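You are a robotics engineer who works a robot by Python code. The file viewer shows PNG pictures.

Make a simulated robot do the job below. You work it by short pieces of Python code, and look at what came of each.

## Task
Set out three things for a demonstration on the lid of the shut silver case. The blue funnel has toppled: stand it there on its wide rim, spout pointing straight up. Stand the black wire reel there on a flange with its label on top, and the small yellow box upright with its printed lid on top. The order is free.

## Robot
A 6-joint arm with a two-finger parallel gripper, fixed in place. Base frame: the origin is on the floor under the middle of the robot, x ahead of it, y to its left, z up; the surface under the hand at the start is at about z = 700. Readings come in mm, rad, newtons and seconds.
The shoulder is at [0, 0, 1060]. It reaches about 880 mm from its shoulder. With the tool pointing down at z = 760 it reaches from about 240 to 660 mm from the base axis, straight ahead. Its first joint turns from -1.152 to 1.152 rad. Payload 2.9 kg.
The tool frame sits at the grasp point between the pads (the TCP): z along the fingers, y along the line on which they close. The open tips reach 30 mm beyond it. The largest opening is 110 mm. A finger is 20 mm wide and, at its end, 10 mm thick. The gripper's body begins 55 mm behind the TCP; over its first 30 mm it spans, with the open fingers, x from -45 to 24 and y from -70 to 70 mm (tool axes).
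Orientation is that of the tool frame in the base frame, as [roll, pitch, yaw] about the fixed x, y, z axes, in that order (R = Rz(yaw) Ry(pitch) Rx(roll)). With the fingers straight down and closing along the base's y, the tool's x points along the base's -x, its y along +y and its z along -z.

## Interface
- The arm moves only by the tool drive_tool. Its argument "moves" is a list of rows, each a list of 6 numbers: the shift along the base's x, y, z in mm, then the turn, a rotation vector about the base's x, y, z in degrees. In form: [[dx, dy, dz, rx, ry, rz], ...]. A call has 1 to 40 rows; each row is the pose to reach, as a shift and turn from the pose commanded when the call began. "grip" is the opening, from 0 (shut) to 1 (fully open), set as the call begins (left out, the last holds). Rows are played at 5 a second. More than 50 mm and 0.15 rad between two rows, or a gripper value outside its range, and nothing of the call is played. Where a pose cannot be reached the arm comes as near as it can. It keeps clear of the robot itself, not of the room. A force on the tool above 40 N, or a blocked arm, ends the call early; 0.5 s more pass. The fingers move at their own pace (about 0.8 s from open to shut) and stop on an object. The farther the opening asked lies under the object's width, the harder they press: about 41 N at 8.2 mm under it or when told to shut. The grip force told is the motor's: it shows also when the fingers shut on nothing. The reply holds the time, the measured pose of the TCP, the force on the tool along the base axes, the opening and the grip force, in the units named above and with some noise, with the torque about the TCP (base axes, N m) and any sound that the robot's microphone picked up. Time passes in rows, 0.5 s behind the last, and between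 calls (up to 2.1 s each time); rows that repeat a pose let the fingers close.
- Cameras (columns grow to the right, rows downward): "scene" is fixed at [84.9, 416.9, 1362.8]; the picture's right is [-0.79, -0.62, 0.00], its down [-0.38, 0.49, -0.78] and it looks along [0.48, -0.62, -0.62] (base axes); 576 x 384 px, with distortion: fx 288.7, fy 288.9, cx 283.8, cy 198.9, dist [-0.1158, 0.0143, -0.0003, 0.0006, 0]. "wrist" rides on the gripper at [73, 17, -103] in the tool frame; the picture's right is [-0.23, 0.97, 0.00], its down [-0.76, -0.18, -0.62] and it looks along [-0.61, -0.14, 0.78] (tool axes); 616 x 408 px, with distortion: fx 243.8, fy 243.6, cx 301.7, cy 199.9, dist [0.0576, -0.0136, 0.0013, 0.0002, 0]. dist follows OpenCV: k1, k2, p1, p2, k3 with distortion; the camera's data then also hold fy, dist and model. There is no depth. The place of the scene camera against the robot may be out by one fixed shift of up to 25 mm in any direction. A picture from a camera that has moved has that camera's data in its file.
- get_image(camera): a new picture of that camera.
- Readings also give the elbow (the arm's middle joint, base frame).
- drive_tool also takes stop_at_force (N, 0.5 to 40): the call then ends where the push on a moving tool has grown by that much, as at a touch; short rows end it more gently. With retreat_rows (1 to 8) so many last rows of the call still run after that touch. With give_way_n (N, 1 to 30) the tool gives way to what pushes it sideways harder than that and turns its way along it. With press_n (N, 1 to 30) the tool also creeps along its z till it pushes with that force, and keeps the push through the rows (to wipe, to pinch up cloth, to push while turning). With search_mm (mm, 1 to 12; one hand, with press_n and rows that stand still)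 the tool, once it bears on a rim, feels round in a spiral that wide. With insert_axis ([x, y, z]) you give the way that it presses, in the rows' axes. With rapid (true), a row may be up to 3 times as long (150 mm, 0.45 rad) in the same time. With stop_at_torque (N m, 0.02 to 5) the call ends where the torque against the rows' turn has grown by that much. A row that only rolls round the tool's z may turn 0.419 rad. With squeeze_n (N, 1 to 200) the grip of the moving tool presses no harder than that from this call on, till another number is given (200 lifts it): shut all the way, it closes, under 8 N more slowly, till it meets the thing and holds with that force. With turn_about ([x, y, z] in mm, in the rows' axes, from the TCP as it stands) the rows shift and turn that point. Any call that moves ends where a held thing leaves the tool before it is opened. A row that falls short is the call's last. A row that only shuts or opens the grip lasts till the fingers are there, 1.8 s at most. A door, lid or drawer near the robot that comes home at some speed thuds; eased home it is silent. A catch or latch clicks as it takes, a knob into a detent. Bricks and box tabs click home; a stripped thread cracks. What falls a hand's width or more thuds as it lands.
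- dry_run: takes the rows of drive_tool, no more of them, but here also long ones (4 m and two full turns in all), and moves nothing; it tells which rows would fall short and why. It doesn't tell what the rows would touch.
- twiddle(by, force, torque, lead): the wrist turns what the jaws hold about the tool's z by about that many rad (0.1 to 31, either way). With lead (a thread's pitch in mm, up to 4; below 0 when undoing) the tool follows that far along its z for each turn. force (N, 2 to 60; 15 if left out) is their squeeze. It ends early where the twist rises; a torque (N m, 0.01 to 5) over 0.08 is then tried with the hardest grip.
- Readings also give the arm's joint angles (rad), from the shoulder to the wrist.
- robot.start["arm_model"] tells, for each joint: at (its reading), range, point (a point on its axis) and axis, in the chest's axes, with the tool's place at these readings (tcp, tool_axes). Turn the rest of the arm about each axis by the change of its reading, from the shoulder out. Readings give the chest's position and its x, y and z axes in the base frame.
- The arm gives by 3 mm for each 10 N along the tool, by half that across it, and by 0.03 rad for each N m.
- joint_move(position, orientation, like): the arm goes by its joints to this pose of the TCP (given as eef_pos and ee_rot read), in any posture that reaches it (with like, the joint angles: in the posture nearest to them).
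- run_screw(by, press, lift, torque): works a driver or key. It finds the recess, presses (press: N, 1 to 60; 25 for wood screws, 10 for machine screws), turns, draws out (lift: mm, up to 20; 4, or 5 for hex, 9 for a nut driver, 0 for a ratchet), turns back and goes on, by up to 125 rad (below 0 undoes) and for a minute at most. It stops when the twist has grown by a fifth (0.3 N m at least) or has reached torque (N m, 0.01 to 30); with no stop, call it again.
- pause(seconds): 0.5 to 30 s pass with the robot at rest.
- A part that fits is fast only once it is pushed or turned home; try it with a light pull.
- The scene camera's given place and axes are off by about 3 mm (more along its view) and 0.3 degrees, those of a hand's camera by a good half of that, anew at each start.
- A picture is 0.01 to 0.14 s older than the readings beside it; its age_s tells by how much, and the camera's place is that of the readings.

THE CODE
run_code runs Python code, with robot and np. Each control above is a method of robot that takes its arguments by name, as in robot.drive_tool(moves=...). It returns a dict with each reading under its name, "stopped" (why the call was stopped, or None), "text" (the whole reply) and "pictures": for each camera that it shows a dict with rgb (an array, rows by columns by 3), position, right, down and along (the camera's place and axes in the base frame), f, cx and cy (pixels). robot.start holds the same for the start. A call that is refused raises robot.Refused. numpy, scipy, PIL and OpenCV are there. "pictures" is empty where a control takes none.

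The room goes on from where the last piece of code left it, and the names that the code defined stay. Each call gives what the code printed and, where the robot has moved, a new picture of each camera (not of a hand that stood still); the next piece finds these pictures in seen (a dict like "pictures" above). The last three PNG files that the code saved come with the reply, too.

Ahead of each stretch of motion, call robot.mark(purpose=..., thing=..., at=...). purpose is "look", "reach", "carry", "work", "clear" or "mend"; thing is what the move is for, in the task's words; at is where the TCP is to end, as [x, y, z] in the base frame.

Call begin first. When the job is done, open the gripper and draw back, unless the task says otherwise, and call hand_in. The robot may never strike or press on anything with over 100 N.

Request:
begin()

```text
The code runs in /workdir/runs/start0.
time: 0.0
eef_pos: [460.8, -220.1, 1086.9]
ee_rot: [-3.142, -0.001, 3.141]
contact_force: [-0.4, -0.7, 0.5]
moment: [-0.01, 0.0, 0.01]
finger_gap: 109.9
finger_force: 0.1
joint angles: [0.447, 0.515, 0.0, 1.4, 0.0, 1.229, -0.447]
elbow: [186.7, -87.9, 1363.4]
chest position: [-0.2, 0.2, 1060.2]
chest axes: [[1.0, 0.0, 0.0], [0.0, 1.0, 0.0], [0.0, 0.0, 1.0]]
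at 0 s; pictures: scene, wrist
```

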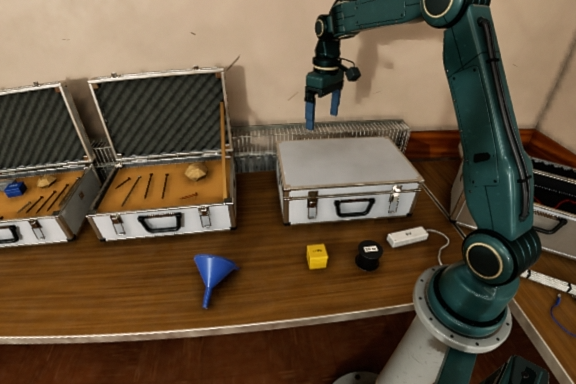

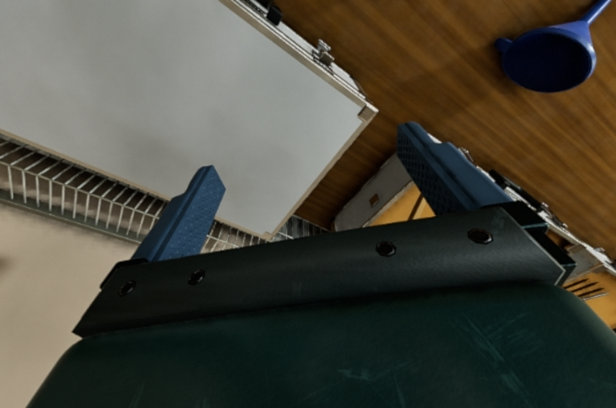

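```python
import cv2, json
from PIL import Image
s=robot.start
for k,v in s.items():
    if k!='pictures': print(k, v)
for c,p in s['pictures'].items():
    print(c,{k:(v if k!='rgb' else v.shape) for k,v in p.items()})
def crop(p,x0,y0,x1,y1,sc,name):
    im=Image.fromarray(p['rgb'] if isinstance(p,dict) else p).crop((x0,y0,x1,y1)).resize((int((x1-x0)*sc),int((y1-y0)*sc)),Image.BICUBIC)
    im.save(name)
S0=s['pictures']['scene'];W0=s['pictures']['wrist']
crop(S0,0,0,576,384,2.5,'a.png')
crop(S0,170,200,450,330,5,'b.png')
crop(W0,0,0,616,408,2.3,'c.png')
```

```text
stopped None
text time: 0.0
eef_pos: [460.8, -220.1, 1086.9]
ee_rot: [-3.142, -0.001, 3.141]
contact_force: [-0.4, -0.7, 0.5]
moment: [-0.01, 0.0, 0.01]
finger_gap: 109.9
finger_force: 0.1
joint angles: [0.447, 0.515, 0.0, 1.4, 0.0, 1.229, -0.447]
elbow: [186.7, -87.9, 1363.4]
chest position: [-0.2, 0.2, 1060.2]
chest axes: [[1.0, 0.0, 0.0], [0.0, 1.0, 0.0], [0.0, 0.0, 1.0]]
time 0.0
eef_pos [460.8, -220.1, 1086.9]
ee_rot [-3.142, -0.001, 3.141]
contact_force [-0.4, -0.7, 0.5]
moment [-0.01, 0.0, 0.01]
finger_gap 109.9
finger_force 0.1
joint angles [0.447, 0.515, 0.0, 1.4, 0.0, 1.229, -0.447]
elbow [186.7, -87.9, 1363.4]
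chest position [-0.2, 0.2, 1060.2]
chest axes [[1.0, 0.0, 0.0], [0.0, 1.0, 0.0], [0.0, 0.0, 1.0]]
arm_model {'at': [0.44628, 0.5147, 0.0, 1.39906, 0.0, 1.22801, -0.44628], 'range': [[-1.11701, 1.11701], [-1.46608, 2.05949], [0.0, 0.0], [0.03491, 2.56563], [-1.46608, 1.46608], [-2.00713, 2.00713], [-3.00197, 3.00197]], 'point': [[0.0, 0.0, -119.0], [0.0, 0.0, 0.0], [48.9, -23.4, 95.9], [185.9, -88.9, 305.3], [409.0, -195.6, 247.9], [460.5, -220.3, 227.5], [460.5, -220.3, 161.5]], 'axis': [[0.0, 0.0, -1.0], [0.4315, 0.9021, 0.0], [0.0, 0.0, 0.0], [0.4315, 0.9021, 0.0], [-0.3033, 0.1451, -0.9418], [0.4315, 0.9021, 0.0], [0.0, 0.0, -1.0]], 'slides': [False, False, False, False, False, False, False], 'tcp': [460.5, -220.3, 26.5], 'tool_axes': [[-1.0, 0.0, 0.0], [0.0, 1.0, 0.0], [0.0, 0.0, -1.0]]}
scene {'position': array([  84.9,  416.9, 1362.8]), 'right': array([-0.788 , -0.6156,  0.    ]), 'down': array([-0.3844,  0.492 , -0.7811]), 'along': array([ 0.4809, -0.6155, -0.6244]), 'f': 288.7, 'cx': 283.8, 'cy': 198.9, 'fy': 288.9, 'dist': array([-0.1158,  0.0143, -0.0003,  0.0006,  0.    ]), 'model': 'radial', 'age_s': 0.13, 'rgb': (384, 576, 3)}
wrist {'position': array([ 388.5, -203.5, 1189.7]), 'right': array([ 2.271e-01,  9.739e-01, -4.000e-04]), 'down': array([ 0.7622, -0.1775,  0.6225]), 'along': array([ 0.6062, -0.1415, -0.7827]), 'f': 243.8, 'cx': 301.7, 'cy': 199.9, 'fy': 243.6, 'dist': array([ 0.0576, -0.0136,  0.0013,  0.0002,  0.    ]), 'model': 'radial', 'age_s': 0.128, 'rgb': (408, 616, 3)}
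at 0 s; pictures: a.png, b.png, c.png
```

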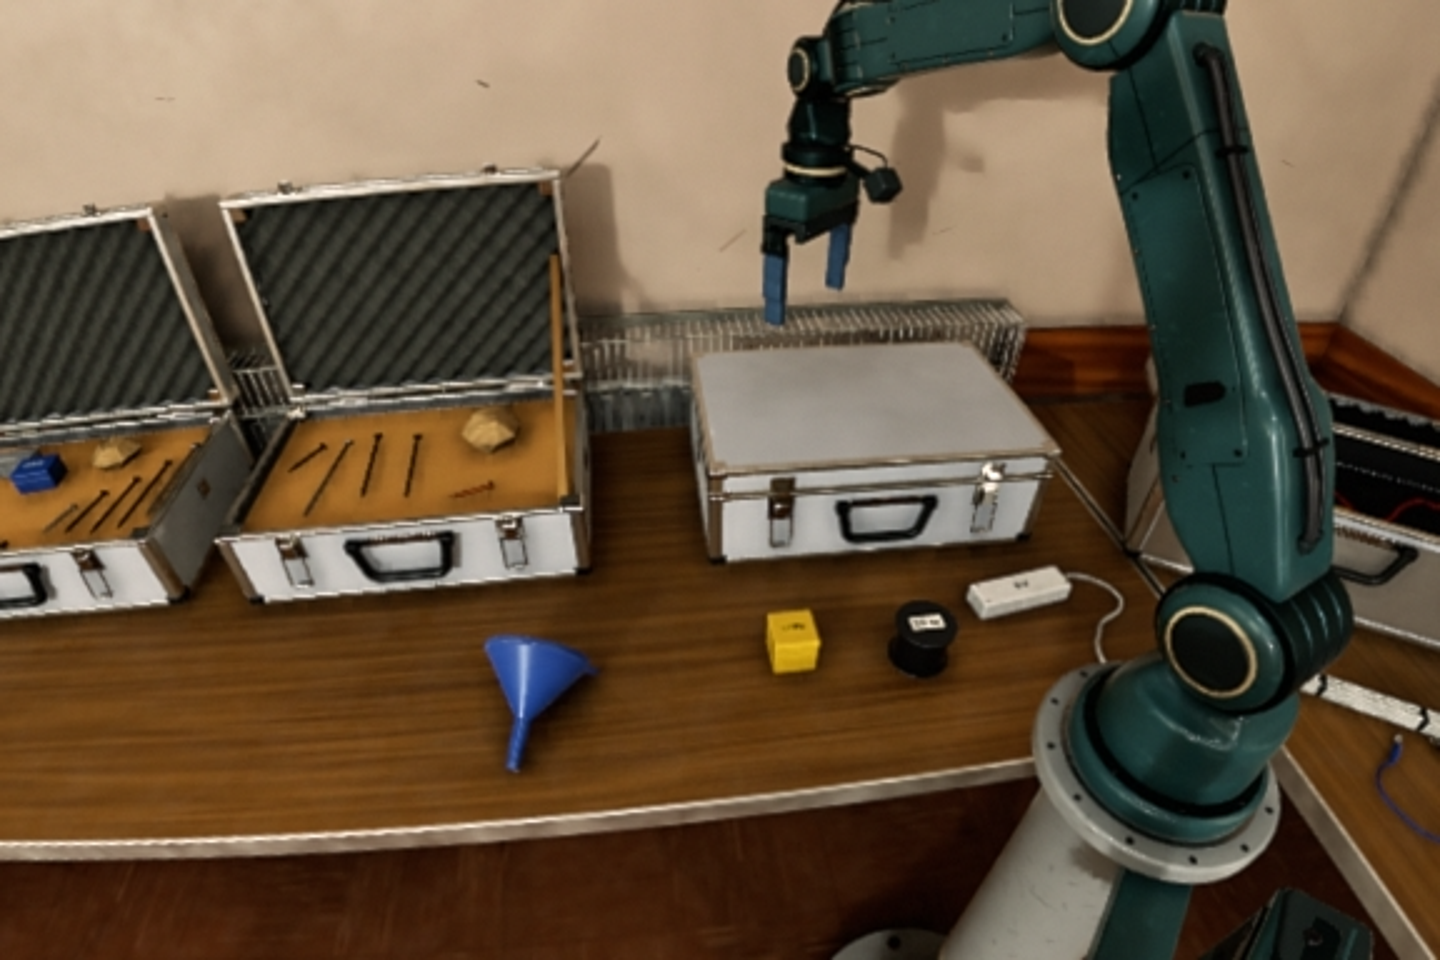

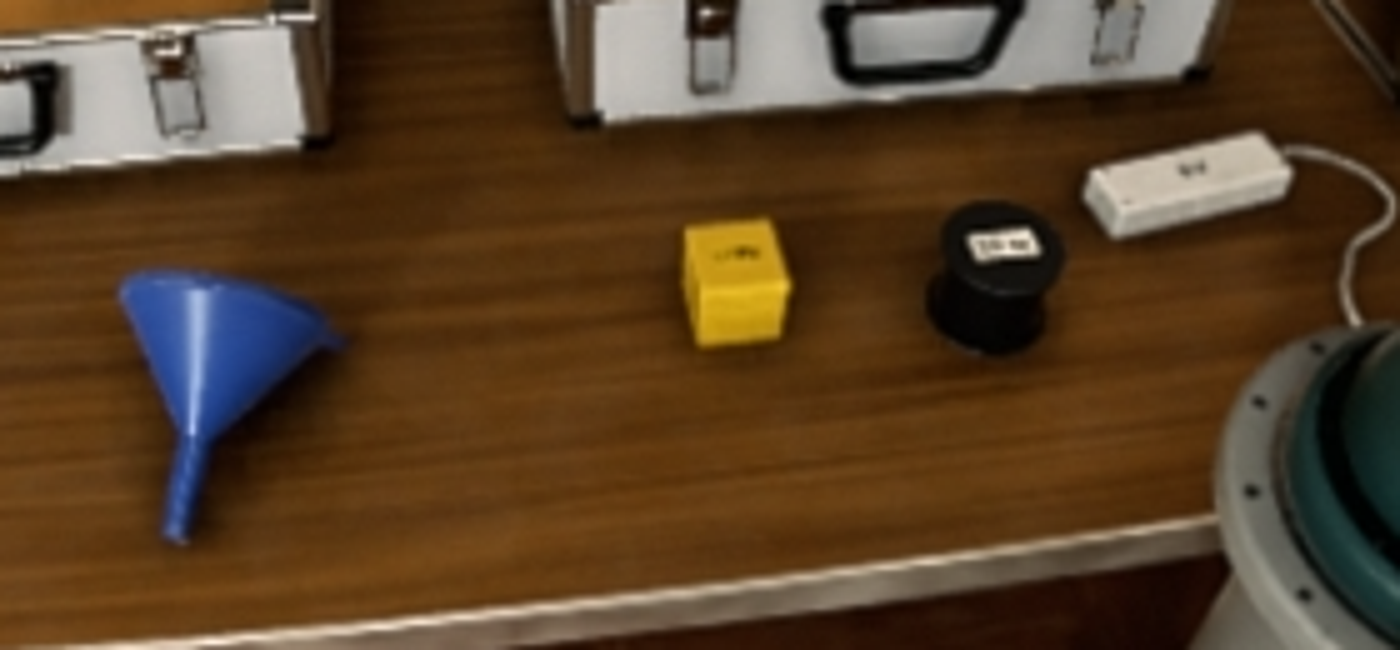

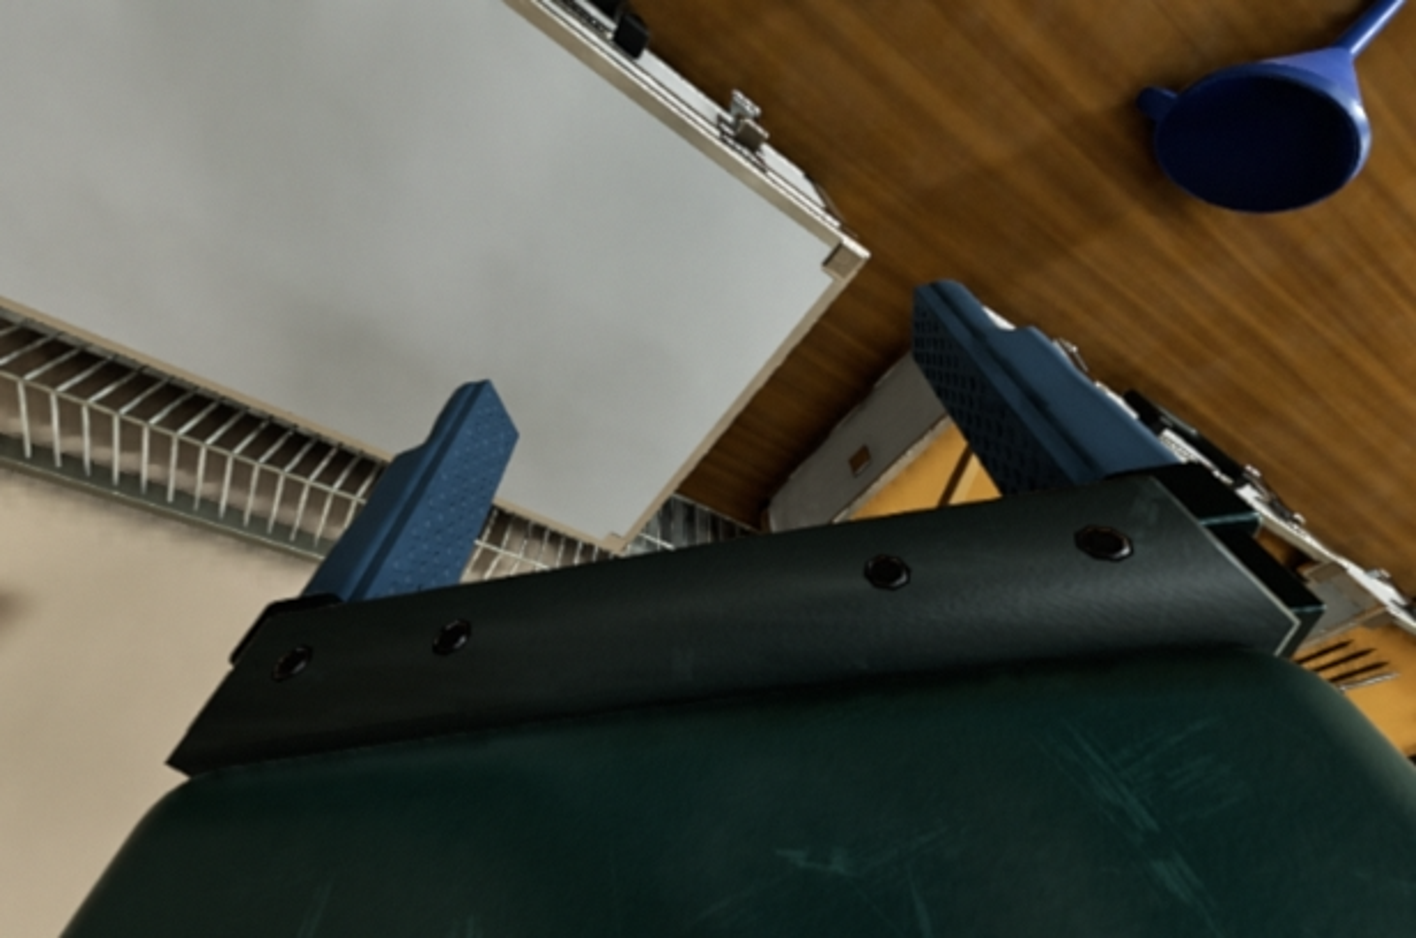

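```python
from scipy.spatial.transform import Rotation as Rot
from scipy.optimize import least_squares
np.set_printoptions(precision=2,suppress=True,linewidth=160)
def Kof(p): return np.array([[p['f'],0,p['cx']],[0,p['fy'],p['cy']],[0,0,1.]])
def Rc(p): return np.array([p['right'],p['down'],p['along']])
def ray(p,u,v):
    x=cv2.undistortPointsIter(np.array([[[u,v]]],float),Kof(p),np.array(p['dist']),None,None,(3,100,1e-9))[0,0]
    d=Rc(p).T@np.array([x[0],x[1],1]); return np.array(p['position'],float),d/np.linalg.norm(d)
def proj(p,X):
    X=np.atleast_2d(np.array(X,float)); c=(X-p['position'])@Rc(p).T
    return cv2.projectPoints(c,np.zeros(3),np.zeros(3),Kof(p),np.array(p['dist']))[0][:,0]
def onz(p,u,v,z):
    o,d=ray(p,u,v); return o+d*(z-o[2])/d[2]
def tri(obs):
    A=np.zeros((3,3));b=np.zeros(3)
    rs=[ray(*o) for o in obs]
    for o,d in rs:
        M=np.eye(3)-np.outer(d,d);A+=M;b+=M@o
    X=np.linalg.solve(A,b)
    return X,[round(float(np.linalg.norm(np.cross(X-o,d))),1) for o,d in rs]
def avg(cam,n=8):
    ps=[robot.get_image(camera=cam)['pictures'][cam] for i in range(n)]
    p=dict(ps[-1]); p['rgb']=np.mean([q['rgb'].astype(float) for q in ps],0).round().astype(np.uint8)
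    for k in ['position','right','down','along']: p[k]=np.mean([q[k] for q in ps],0)
    return p
S0=avg('scene');W0=avg('wrist')
def c2(u,v,sc,x0=0,y0=0): return ((u+.5)/sc-.5+x0,(v+.5)/sc-.5+y0)
print('corner FL',tri([(S0,*c2(708,472,2.5)),(W0,*c2(868,255,2.3))]))
print('corner BL',tri([(S0,*c2(693,355,2.5)),(W0,*c2(620,552,2.3))]))
print('tab',tri([(S0,*c2(345,345,5,170,200)),(W0,*c2(1138,100,2.3))]))
print('neck',tri([(S0,*c2(195,440,5,170,200)),(W0,*c2(1347,50,2.3))]))
for y in (55,-55,60,-60):
    print(y,proj(S0,[460.8,-220.1+y,1056.9]),proj(W0,[460.8,-220.1+y,1056.9]))
crop(S0,290,60,370,140,12,'a.png')
crop(S0,265,120,440,235,8,'b.png')
crop(W0,480,0,616,110,9,'c.png')
for n,(u,v) in dict(tip=(177,540),boxFL=(700,347),boxFR=(780,340),reel=(987,352),caseL=(578,126),caseR=(1208,78)).items():
    print(n,onz(S0,*c2(u,v,5,170,200),700))
```

```text
corner FL (array([ 520.08, -130.02,  846.73]), [4.0, 4.0])
corner BL (array([ 724.71, -350.79,  851.9 ]), [7.8, 7.8])
tab (array([511.42,  91.76, 696.21]), [6.9, 6.9])
neck (array([509.61, 198.12, 722.82]), [4.4, 4.4])
55 [[308.15 123.59]] [[394.96 140.51]]
-55 [[330.16 110.99]] [[218.94 176.88]]
60 [[307.05 124.23]] [[404.06 138.58]]
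-60 [[331.06 110.47]] [[211.68 178.34]]
tip [480.84 236.06 700.  ]
boxFL [341.7  -30.62 700.  ]
boxFR [308.23 -62.61 700.  ]
reel [ 209.23 -126.89  700.  ]
caseL [ 507.28 -131.22  700.  ]
caseR [ 186.77 -439.37  700.  ]
at 0 s; pictures: a.png, b.png, c.png
```

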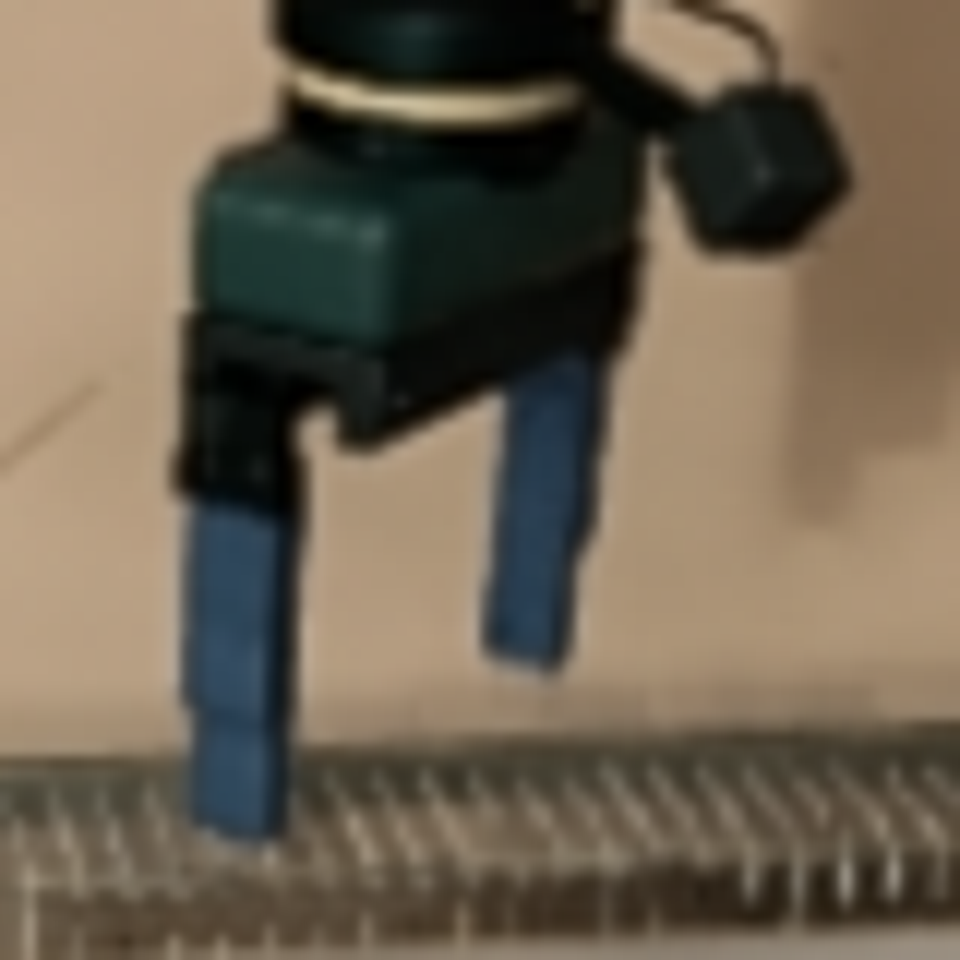

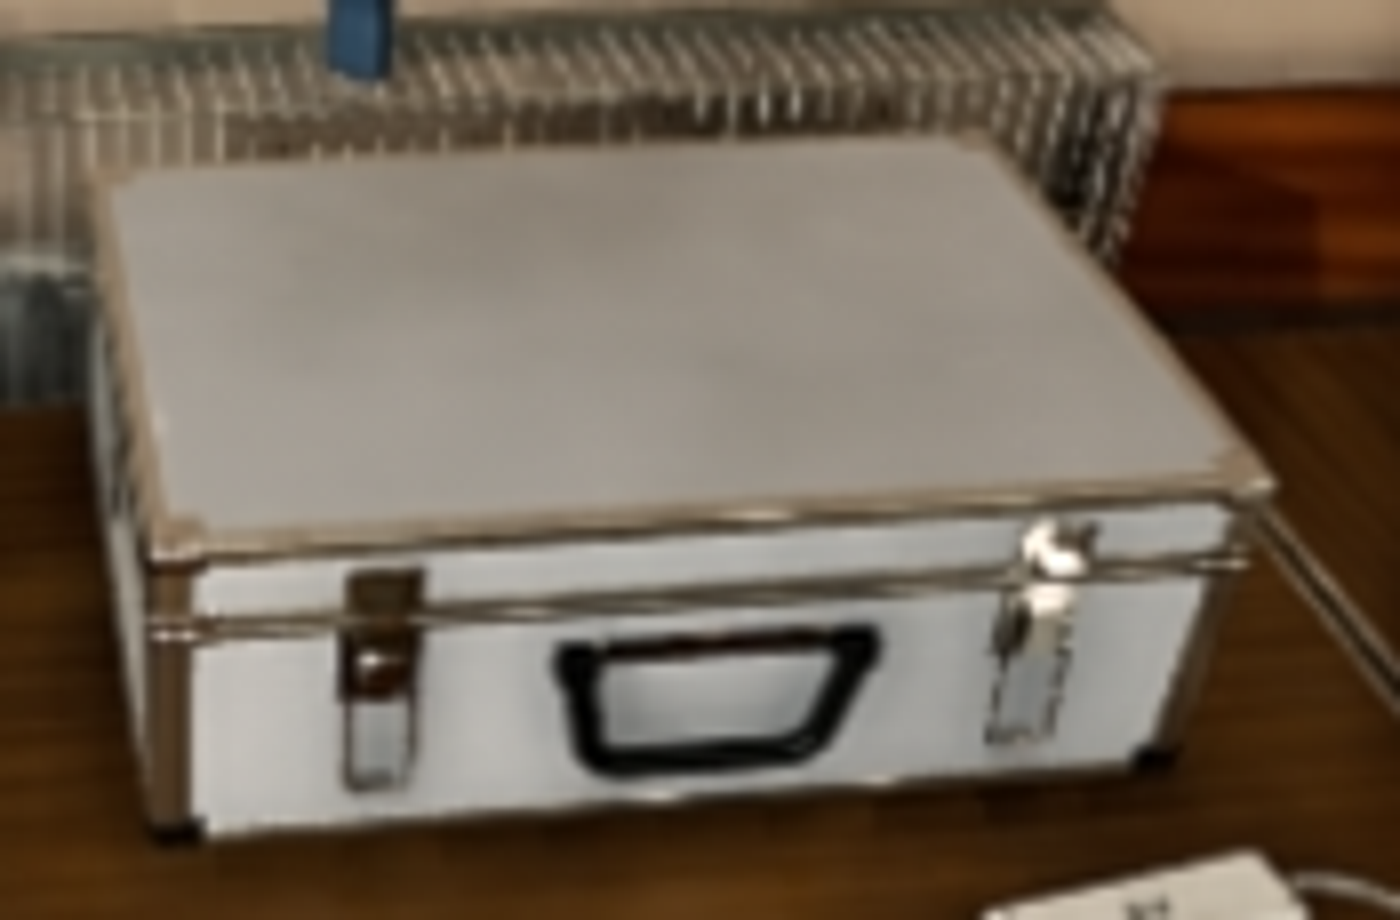

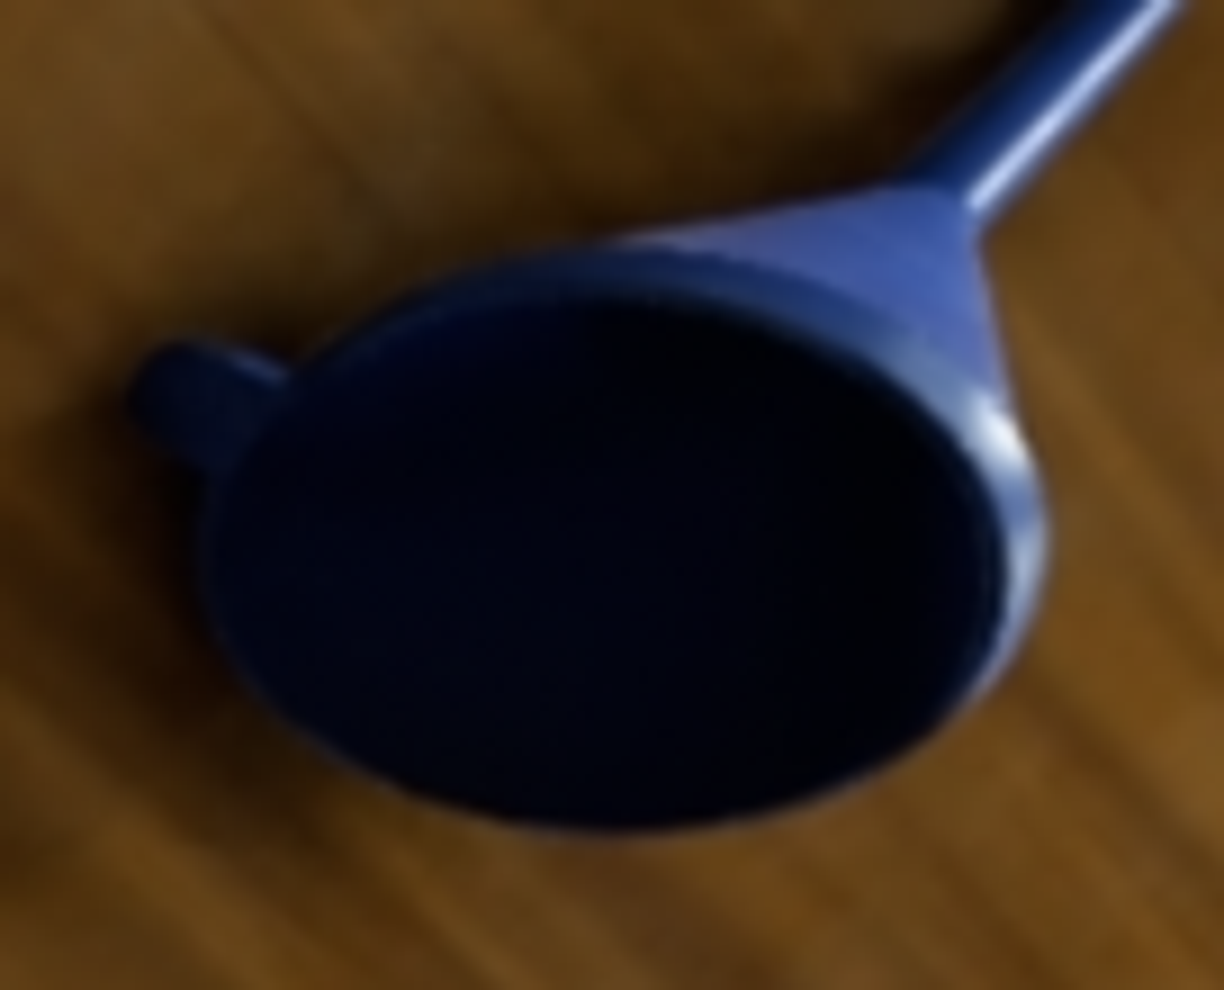

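```python
def shifted(p,d):
    q=dict(p); q['position']=np.array(p['position'])+d; return q
pairs=[(c2(150,552,8,265,120),c2(868,255,2.3)),(c2(90,174,8,265,120),c2(620,552,2.3)),(c2(345,345,5,170,200),c2(140,370,9,480,0)),(c2(195,440,5,170,200),c2(940,208,9,480,0))]
# finger outer bottom corners
fp=[([470.8,-155.1,1056.9],c2(192,828,12,290,60)),([450.8,-155.1,1056.9],c2(264,846,12,290,60)),([470.8,-275.1,1056.9],c2(484,655,12,290,60)),([450.8,-275.1,1056.9],c2(552,672,12,290,60))]
def res(x):
    S=shifted(S0,x[:3]); r=[]
    for X,uv in fp: r+=list(proj(S,X)[0]-uv)
    for i,(a,b) in enumerate(pairs):
        X=x[3+3*i:6+3*i]; r+=list(proj(S,X)[0]-a)+list(proj(W0,X)[0]-b)
    r.append((x[5]-x[8])/1.)
    r+=list(x[:3]/30)
    return np.array(r)
x0=np.r_[0,0,0,520,-130,846,724,-350,846,511,91,700,509,198,722]
o=least_squares(res,x0);print(o.x,o.fun)
J=o.jac;print(np.sqrt(np.diag(np.linalg.inv(J.T@J))))
dS=o.x[:3]; S=shifted(S0,dS)
for n,(u,v) in dict(tip=(177,540),boxFL=(700,347),boxFR=(780,340),reel=(987,352),caseL=(572,126),caseR=(1208,78)).items():
    print(n,onz(S,*c2(u,v,5,170,200),700))
for uv in [(150,552),(90,174),(985,133),(1275,483)]:
    print(onz(S,*c2(*uv,8,265,120),o.x[5]))
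crop(S0,185,245,250,315,14,'a.png')
crop(S0,295,230,395,280,14,'b.png')
```

```text
[   9.28   -1.9     8.15  520.62 -130.49  856.45  731.1  -350.24  856.47  512.12   89.79  705.6   513.72  194.87  728.9 ] [-0.41 -0.52  0.16  0.1  -0.54 -0.24 -0.01  0.12  0.41  0.14  0.12  0.17 -0.07  0.13 -0.05  0.01  0.02  0.01  0.    0.01  0.43  0.28  0.13  0.26 -0.02  0.31
 -0.06  0.27]
[ 9.09 15.37  7.79  2.76  1.76  6.31  7.06  3.67  6.33  3.07  6.7  11.13  3.16  9.34 10.84]
tip [494.99 231.93 700.  ]
boxFL [354.13 -38.03 700.  ]
boxFR [320.26 -70.41 700.  ]
reel [ 220.03 -135.48  700.  ]
caseL [ 524.92 -137.39  700.  ]
caseR [ 197.3  -451.81  700.  ]
[ 522.03 -130.24  856.45]
[ 731.61 -351.18  856.45]
[ 409.59 -668.43  856.45]
[ 196.32 -445.29  856.45]
at 0 s; pictures: a.png, b.png
```

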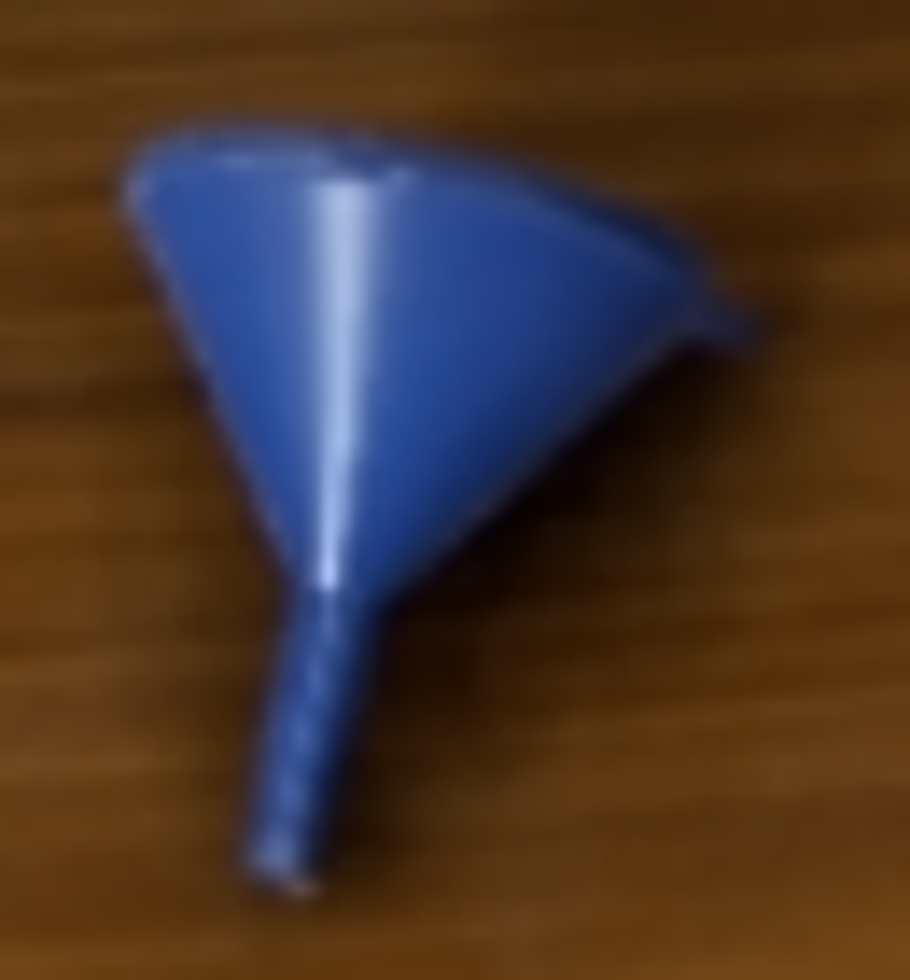

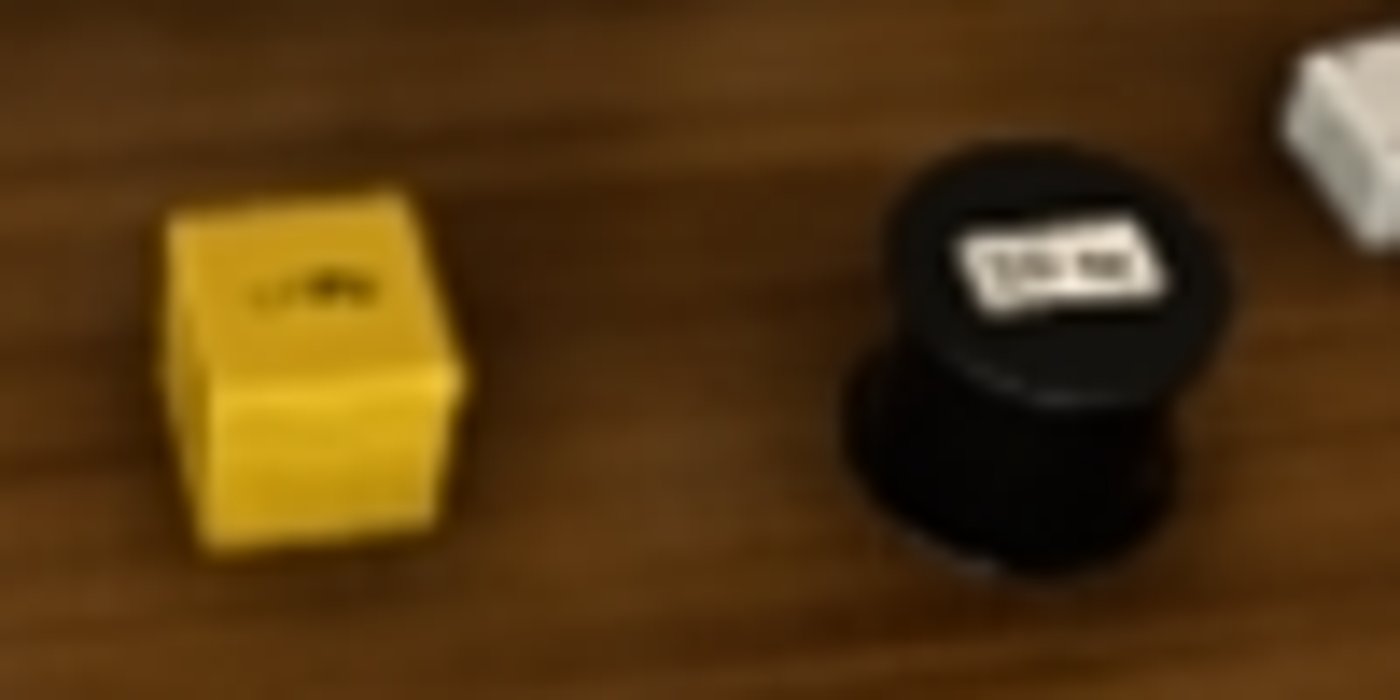

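```python
from scipy.spatial import ConvexHull
from scipy import ndimage as ndi
def basis(a):
    a=a/np.linalg.norm(a); t=np.array([0,0,1.]) if abs(a[2])<.9 else np.array([1.,0,0])
    u=np.cross(t,a);u/=np.linalg.norm(u);return u,np.cross(a,u)
def circ(c,a,r,n=72):
    u,v=basis(np.array(a,float));t=np.linspace(0,2*np.pi,n,endpoint=False)
    return np.array(c)+r*(np.outer(np.cos(t),u)+np.outer(np.sin(t),v))
def sdpoly(P,Q):
    h=ConvexHull(P);V=P[h.vertices];E=np.roll(V,-1,0)-V
    D=Q[:,None]-V[None];t=np.clip((D*E).sum(2)/(E*E).sum(1),0,1)
    d=np.linalg.norm(D-t[...,None]*E,axis=2).min(1)
    ins=(Q@h.equations[:,:2].T+h.equations[:,2]).max(1)<0
    return np.where(ins,-d,d)
def sd(p,parts,Q): return np.min([sdpoly(proj(p,X),Q) for X in parts],0)
def edges(p,box,fun,th,sc=4,step=4):
    x0,y0,x1,y1=box; f=fun(p['rgb'][y0:y1,x0:x1].astype(np.float32))
    f=cv2.resize(f,None,fx=sc,fy=sc,interpolation=cv2.INTER_CUBIC)
    m=(f>th).astype(np.uint8)
    cs,_=cv2.findContours(m,cv2.RETR_EXTERNAL,cv2.CHAIN_APPROX_NONE)
    c=max(cs,key=cv2.contourArea)[:,0].astype(float)
    ok=(c[:,0]>2)&(c[:,1]>2)&(c[:,0]<m.shape[1]-3)&(c[:,1]<m.shape[0]-3)
    return ((c[ok]+.5)/sc-.5+[x0,y0])[::step]
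def overlay(p,box,sc,name,parts=(),pts=None,gain=1.):
    x0,y0,x1,y1=box
    im=cv2.resize((255*(p['rgb'][y0:y1,x0:x1]/255.)**(1/gain)).astype(np.uint8),None,fx=sc,fy=sc,interpolation=cv2.INTER_CUBIC)
    f=lambda P:((P-[x0,y0]+.5)*sc-.5).round().astype(int)
    for X in parts:
        for q in f(proj(p,X)): cv2.circle(im,tuple(int(v) for v in q),1,(0,255,0),-1)
    if pts is not None:
        for q in f(pts): cv2.circle(im,tuple(int(v) for v in q),1,(255,0,0),-1)
    Image.fromarray(im).save(name)
blue=lambda a:(a[...,2]-a[...,0])/(a.sum(2)+40)
def axis_of(az,el): return np.array([np.cos(el)*np.cos(az),np.cos(el)*np.sin(az),np.sin(el)])
def funnel(c,a,sh):
    R,b,h,r1,L,r2,R2=sh
    return [np.r_[circ(c,a,R),circ(c+a*b,a,R)],np.r_[circ(c+a*b,a,R2),circ(c+a*h,a,r1)],np.r_[circ(c+a*h,a,r1),circ(c+a*L,a,r2)]]
eS=edges(S,(185,245,250,315),blue,-0.02); eW=edges(W0,(480,0,616,110),blue,-0.1)
eS=eS[~((eS[:,0]>234)&(eS[:,1]>264))]; eW=eW[~((eW[:,0]<513)&(eW[:,1]<53))]
def resf(x):
    a=axis_of(x[3],x[4]);P=funnel(x[:3],a,x[5:12])
    return np.r_[sd(S,P,eS),sd(W0,P,eW),(x[11]-x[5]+1)/1,(x[6]-7)/3]
o=least_squares(resf,[535,135,745,2.0,-.35,46,7,70,6,120,4,45],loss='soft_l1',f_scale=.5,x_scale=[1,1,1,.02,.02,1,1,1,1,1,1,1]);xf=o.x
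print(xf,np.degrees(xf[3:5]),np.std(o.fun));a=axis_of(*xf[3:5]);P=funnel(xf[:3],a,xf[5:]);print([p[:,2].min() for p in P], xf[:3]+a*xf[9])
overlay(S,(185,245,250,315),12,'a.png',P,eS);overlay(W0,(480,0,616,110),8,'b.png',P,eW)
# box
def boxpts(x,z0=700):
    cx,cy,yaw,w,l,h=x;R=Rot.from_euler('z',yaw).as_matrix()
    return np.array([[cx,cy,z0]+R@np.array([sx*w/2,sy*l/2,z]) for z in (h,0) for sx,sy in [(1,-1),(-1,-1),(-1,1),(1,1)]])
uvb=np.array([c2(u,v,14,295,230) for u,v in [(168,212),(403,190),(465,365),(215,385),(435,526),(203,552)]])
o=least_squares(lambda x:(proj(S,boxpts(x)[[0,1,2,3,6,7]])-uvb).ravel(),[355,-70,.77,47,55,45]);xb=o.x;print('box',xb,np.degrees(xb[2]),o.fun)
uvt=np.array([c2(u,v,14,295,230) for u,v in [(885,250),(930,170),(1030,140),(1150,175),(1232,290),(1190,375),(1080,405),(960,370)]])
uvl=np.array([c2(u,v,14,295,230) for u,v in [(840,420),(875,505),(960,565),(1040,580),(1130,555),(1180,480)]])
def resr(x): return np.r_[sd(S,[circ([x[0],x[1],700+x[3]],[0,0,1],x[2])],uvt),sd(S,[circ([x[0],x[1],700],[0,0,1],x[2])],uvl)]
o=least_squares(resr,[230,-165,32,55]);xr=o.x;print('reel',xr,o.fun)
```

```text
[550.78 135.3  753.37   2.11  -0.39  56.78   9.29  73.23   9.64 123.21   7.48  55.63] [121.08 -22.07] 0.6108313289002649
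[np.float64(697.2557928508396), np.float64(698.3191508418703), np.float64(700.1359329134696)] [491.84 233.09 707.07]
box [355.25 -71.02   0.8   49.61  47.12  51.74] 45.58704641501132 [ 0.14  0.04  0.17 -0.14 -0.28 -0.21  0.06  0.3   0.08 -0.04 -0.16  0.03]
reel [ 235.41 -164.28   35.5    55.15] [-0.1  -0.21  0.15  0.15 -0.17 -0.31 -0.01  0.31  0.03 -0.05  0.06  0.06 -0.01  0.25]
at 0 s; pictures: a.png, b.png
```

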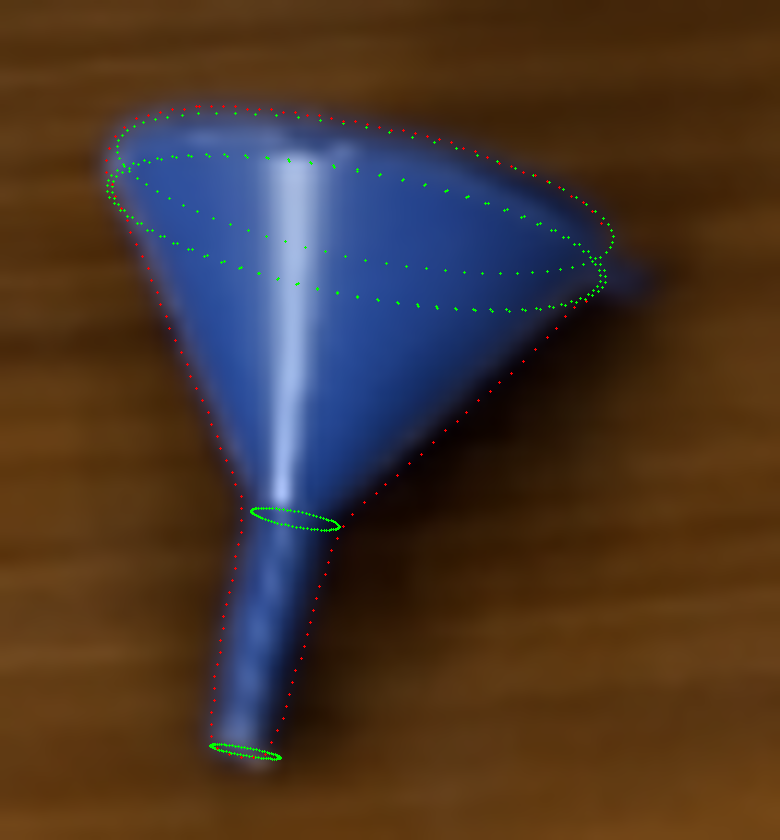

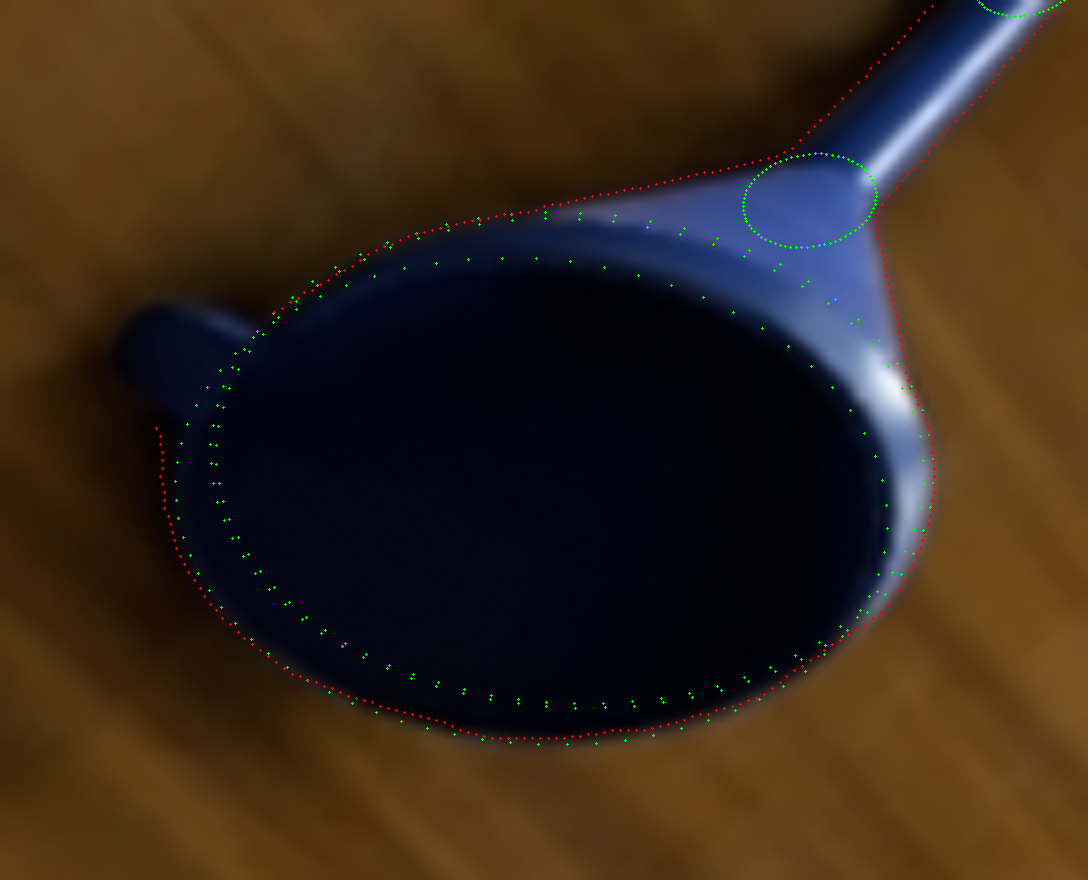

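```python
AM=robot.start['arm_model'];CH=np.array([0,0,1060.])
R0=np.diag([-1.,1,-1])
def fk(q):
    R=np.eye(3);t=np.zeros(3);pts=[]
    for i in range(7):
        ax=np.array(AM['axis'][i]);p=np.array(AM['point'][i]);pts.append(R@p+t+CH)
        if np.linalg.norm(ax)<.5: continue
        Ri=Rot.from_rotvec(ax/np.linalg.norm(ax)*(q[i]-AM['at'][i])).as_matrix()
        t=t+R@(p-Ri@p);R=R@Ri
    return R@np.array(AM['tcp'])+t+CH,R@np.array(AM['tool_axes']).T,np.array(pts)
IDX=[0,1,3,4,5,6];RG=np.array(AM['range'])
def ik(p,R,q0=None):
    q0=np.array(AM['at'] if q0 is None else q0,float)
    def f(x):
        q=np.zeros(7);q[IDX]=x;P,Q,_=fk(q);return np.r_[P-p,200*Rot.from_matrix(Q@R.T).as_rotvec()]
    o=least_squares(f,np.clip(q0[IDX],RG[IDX,0]+1e-4,RG[IDX,1]-1e-4),bounds=(RG[IDX,0],RG[IDX,1]));q=np.zeros(7);q[IDX]=o.x
    return q,np.linalg.norm(o.fun)
def Rtool(yaw,pitch=0):
    # yaw about base z from the start pose; pitch>0: fingers swing away from the camera's side
    return Rot.from_euler('z',yaw,degrees=True).as_matrix()@Rot.from_euler('y',-pitch,degrees=True).as_matrix()@R0
for n,p,R in [('box',[355,-71,740],Rtool(-44.4)),('boxpl',[444,-377,896],Rtool(-45.7)),('reel',[235,-164,745],Rtool(-45)),('reelup',[235,-164,950],Rtool(-45)),('reelpl',[358,-461,900],Rtool(-45))]+\
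  [('fun%d'%ph,np.array([505,210,717])-22*Rtool(121,-ph)[:,2],Rtool(121,-ph)) for ph in (35,45,55,65)]+\
  [('funpl%d_%d'%(ph,yw),np.array([530,-294,950])-22*Rtool(yw,112-ph)[:,2],Rtool(yw,112-ph)) for ph in (45,55) for yw in (-30,0,20,40,60)]:
    q,e=ik(np.array(p,float),R);print(n,np.degrees(q),round(e,1),R[:,2],fk(q)[2][5])
for uv in [(1085,180),(1110,238),(1290,190),(1262,135)]: print(onz(S,*c2(*uv,5,170,200),712))
```

```text
box [ 11.31  54.13   0.   122.5   -0.     3.38  33.09] 0.0 [ 0.  0. -1.] [355. -71. 941.]
boxpl [40.34 53.26  0.   72.52  0.   54.23  5.36] 0.0 [ 0.  0. -1.] [ 444. -377. 1097.]
reel [ 34.91  52.71   0.   136.83  -0.    -9.53  10.09] 0.0 [ 0.  0. -1.] [ 235. -164.  946.]
reelup [ 34.91  12.95   0.   138.31  -0.    28.75  10.09] 0.0 [ 0.  0. -1.] [ 235. -164. 1151.]
reelpl [52.17 53.1   0.   72.04 -0.   54.88 -7.17] 0.0 [ 0.  0. -1.] [ 358. -461. 1101.]
fun35 [ -40.26   73.32    0.     74.9    41.15   30.67 -102.77] 0.0 [ 0.3  -0.49 -0.82] [439.12 319.64 899.67]
fun45 [ -44.27   78.78    0.     68.94   53.4    31.   -106.29] 0.0 [ 0.36 -0.61 -0.71] [423.79 345.16 874.68]
fun55 [ -47.52   85.92    0.     59.85   66.4    31.02 -112.35] 0.0 [ 0.42 -0.7  -0.57] [410.92 366.58 844.91]
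fun65 [ -49.9    95.62    0.     44.95   80.73   29.69 -122.75] 0.0 [ 0.47 -0.78 -0.42] [400.91 383.24 811.24]
funpl45_-30 [ 28.14  40.81   0.   118.27   2.47 -46.03   2.5 ] 0.0 [ 0.8  -0.46 -0.39] [ 352.23 -191.36 1037.13]
funpl45_0 [ 48.09  46.66   0.   108.65 -48.22 -23.29 -47.4 ] 0.0 [ 0.92  0.   -0.39] [ 324.73 -294.   1037.13]
funpl45_20 [ 53.41  53.64   0.    92.55 -61.9   -0.05 -52.78] 0.0 [ 0.86  0.31 -0.39] [ 337.11 -364.21 1037.13]
funpl45_40 [ 54.83  64.75   0.    66.56 -77.71  20.16 -44.48] 0.0 [ 0.71  0.59 -0.39] [ 372.75 -425.95 1037.13]
funpl45_60 [ 53.12  69.01   0.    53.82 -84.    29.95 -42.1 ] 40.1 [ 0.46  0.8  -0.39] [ 400.22 -432.68 1048.63]
funpl55_-30 [ 28.35  37.44   0.   114.51   1.58 -28.92   1.66] 0.0 [ 0.73 -0.42 -0.54] [ 368.03 -200.49 1071.45]
funpl55_0 [ 45.31  42.26   0.   106.22 -37.65 -12.59 -38.39] 0.0 [ 0.84  0.   -0.54] [ 342.98 -294.   1071.45]
funpl55_20 [ 50.82  49.24   0.    91.8  -53.01   7.37 -47.78] 0.0 [ 0.79  0.29 -0.54] [ 354.26 -357.97 1071.45]
funpl55_40 [ 52.74  59.87   0.    68.74 -69.78  26.79 -44.28] 0.0 [ 0.64  0.54 -0.54] [ 386.73 -414.22 1071.45]
funpl55_60 [ 51.71  68.62   0.    48.32 -84.    37.56 -37.74] 25.4 [ 0.42  0.73 -0.54] [ 416.83 -430.56 1075.6 ]
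[ 226.84 -288.86  712.  ]
[ 194.53 -251.2   712.  ]
[ 114.65 -362.12  712.  ]
[ 145.94 -402.2   712.  ]
at 0 s; pictures: none, as the robot has not moved
```

```python
from scipy.interpolate import BSpline
CMD=dict(p=np.array([460.5,-220.3,1086.5]),R=R0.copy(),yp=(0.,0.))
def spline_path(ctrl,v=40.,w=0.125,ramp=2.5):
    # ctrl: rows of [x,y,z,yaw,pitch] (B-spline control points; the first is the present pose)
    C=np.array(ctrl,float);n=len(C);k=min(3,n-1)
    t=np.r_[np.zeros(k),np.linspace(0,1,n-k+1),np.ones(k)];sp=BSpline(t,C,k)
    u=np.linspace(0,1,801);X=sp(u);d=np.diff(X,axis=0)
    c=np.maximum(np.linalg.norm(d[:,:3],axis=1)/v,np.radians(np.linalg.norm(d[:,3:],axis=1))/w)+1e-9
    s=np.r_[0,np.cumsum(c)];N=max(2,int(np.ceil(s[-1]+ramp)))
    tt=np.linspace(0,N,N*50+1);r=min(ramp,N/2);vel=np.clip(np.minimum(tt,N-tt)/r,0,1);ss=np.cumsum(vel);ss=ss/ss[-1]*s[-1]
    return sp(np.interp(ss[50::50],s,u))
def torows(poses):
    return [[float(x) for x in np.r_[p-CMD['p'],np.degrees(Rot.from_matrix(R@CMD['R'].T).as_rotvec())]] for p,R in poses]
def meas(r): return np.array(r['eef_pos']),Rot.from_euler('xyz',r['ee_rot']).as_matrix()
def here(): return [*CMD['p'],*CMD['yp']]
def go(ctrl,v=40.,w=0.125,ramp=2.5,hold=0,pre=0,dry=False,**kw):
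    X=spline_path([here()]+[list(c) for c in ctrl],v,w,ramp)
    X=np.array([here()]*pre+list(X)+[X[-1]]*hold)
    poses=[(x[:3],Rtool(x[3],x[4])) for x in X];rows=torows(poses)
    if dry: print(len(rows),robot.dry_run(moves=rows)['text']);return X
    r=robot.drive_tool(moves=rows,**kw)
    p,R=meas(r)
    if r['stopped']: CMD.update(p=p,R=poses[-1][1],yp=tuple(X[-1][3:]));print('STOPPED',r['stopped'])
    else: CMD.update(p=poses[-1][0].copy(),R=poses[-1][1],yp=tuple(X[-1][3:]))
    print(len(rows),'rows;',r['text'].split('elbow')[0].replace('\n',' | '),'err',p-poses[-1][0],np.degrees(Rot.from_matrix(R@poses[-1][1].T).as_rotvec()))
    ex=[l for l in r['text'].split('elbow')[-1].split('\n')[1:] if not l.startswith('chest')]
    if ex: print(ex)
    return r
robot.mark(purpose='reach',thing='small yellow box',at=[355,-71,742])
r=go([[400,-130,1050,-20,0],[355,-71,950,-44.4,0],[355,-71,825,-44.4,0]],grip=0.75)
W1=avg('wrist');S1=avg('scene')
overlay(W1,(0,0,616,408),2,'a.png',[boxpts(xb)])
crop(S1,270,170,400,290,8,'b.png')
```

```text
12 rows; time: 2.8 | eef_pos: [355.6, -71.5, 825.4] | ee_rot: [-3.141, -0.001, 2.364] | contact_force: [0.5, -0.2, 0.4] | moment: [-0.02, -0.01, -0.04] | finger_gap: 83.2 | finger_force: 0.2 | joint angles: [0.195, 0.696, 0.0, 2.201, 0.002, 0.244, 0.578] |  err [ 0.6 -0.5  0.4] [ 0.02  0.06 -0.15]
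["joints allow a turn about the tool's z of: [2.443, -3.491]"]
at 3 s; pictures: scene, wrist, a.png, b.png
```

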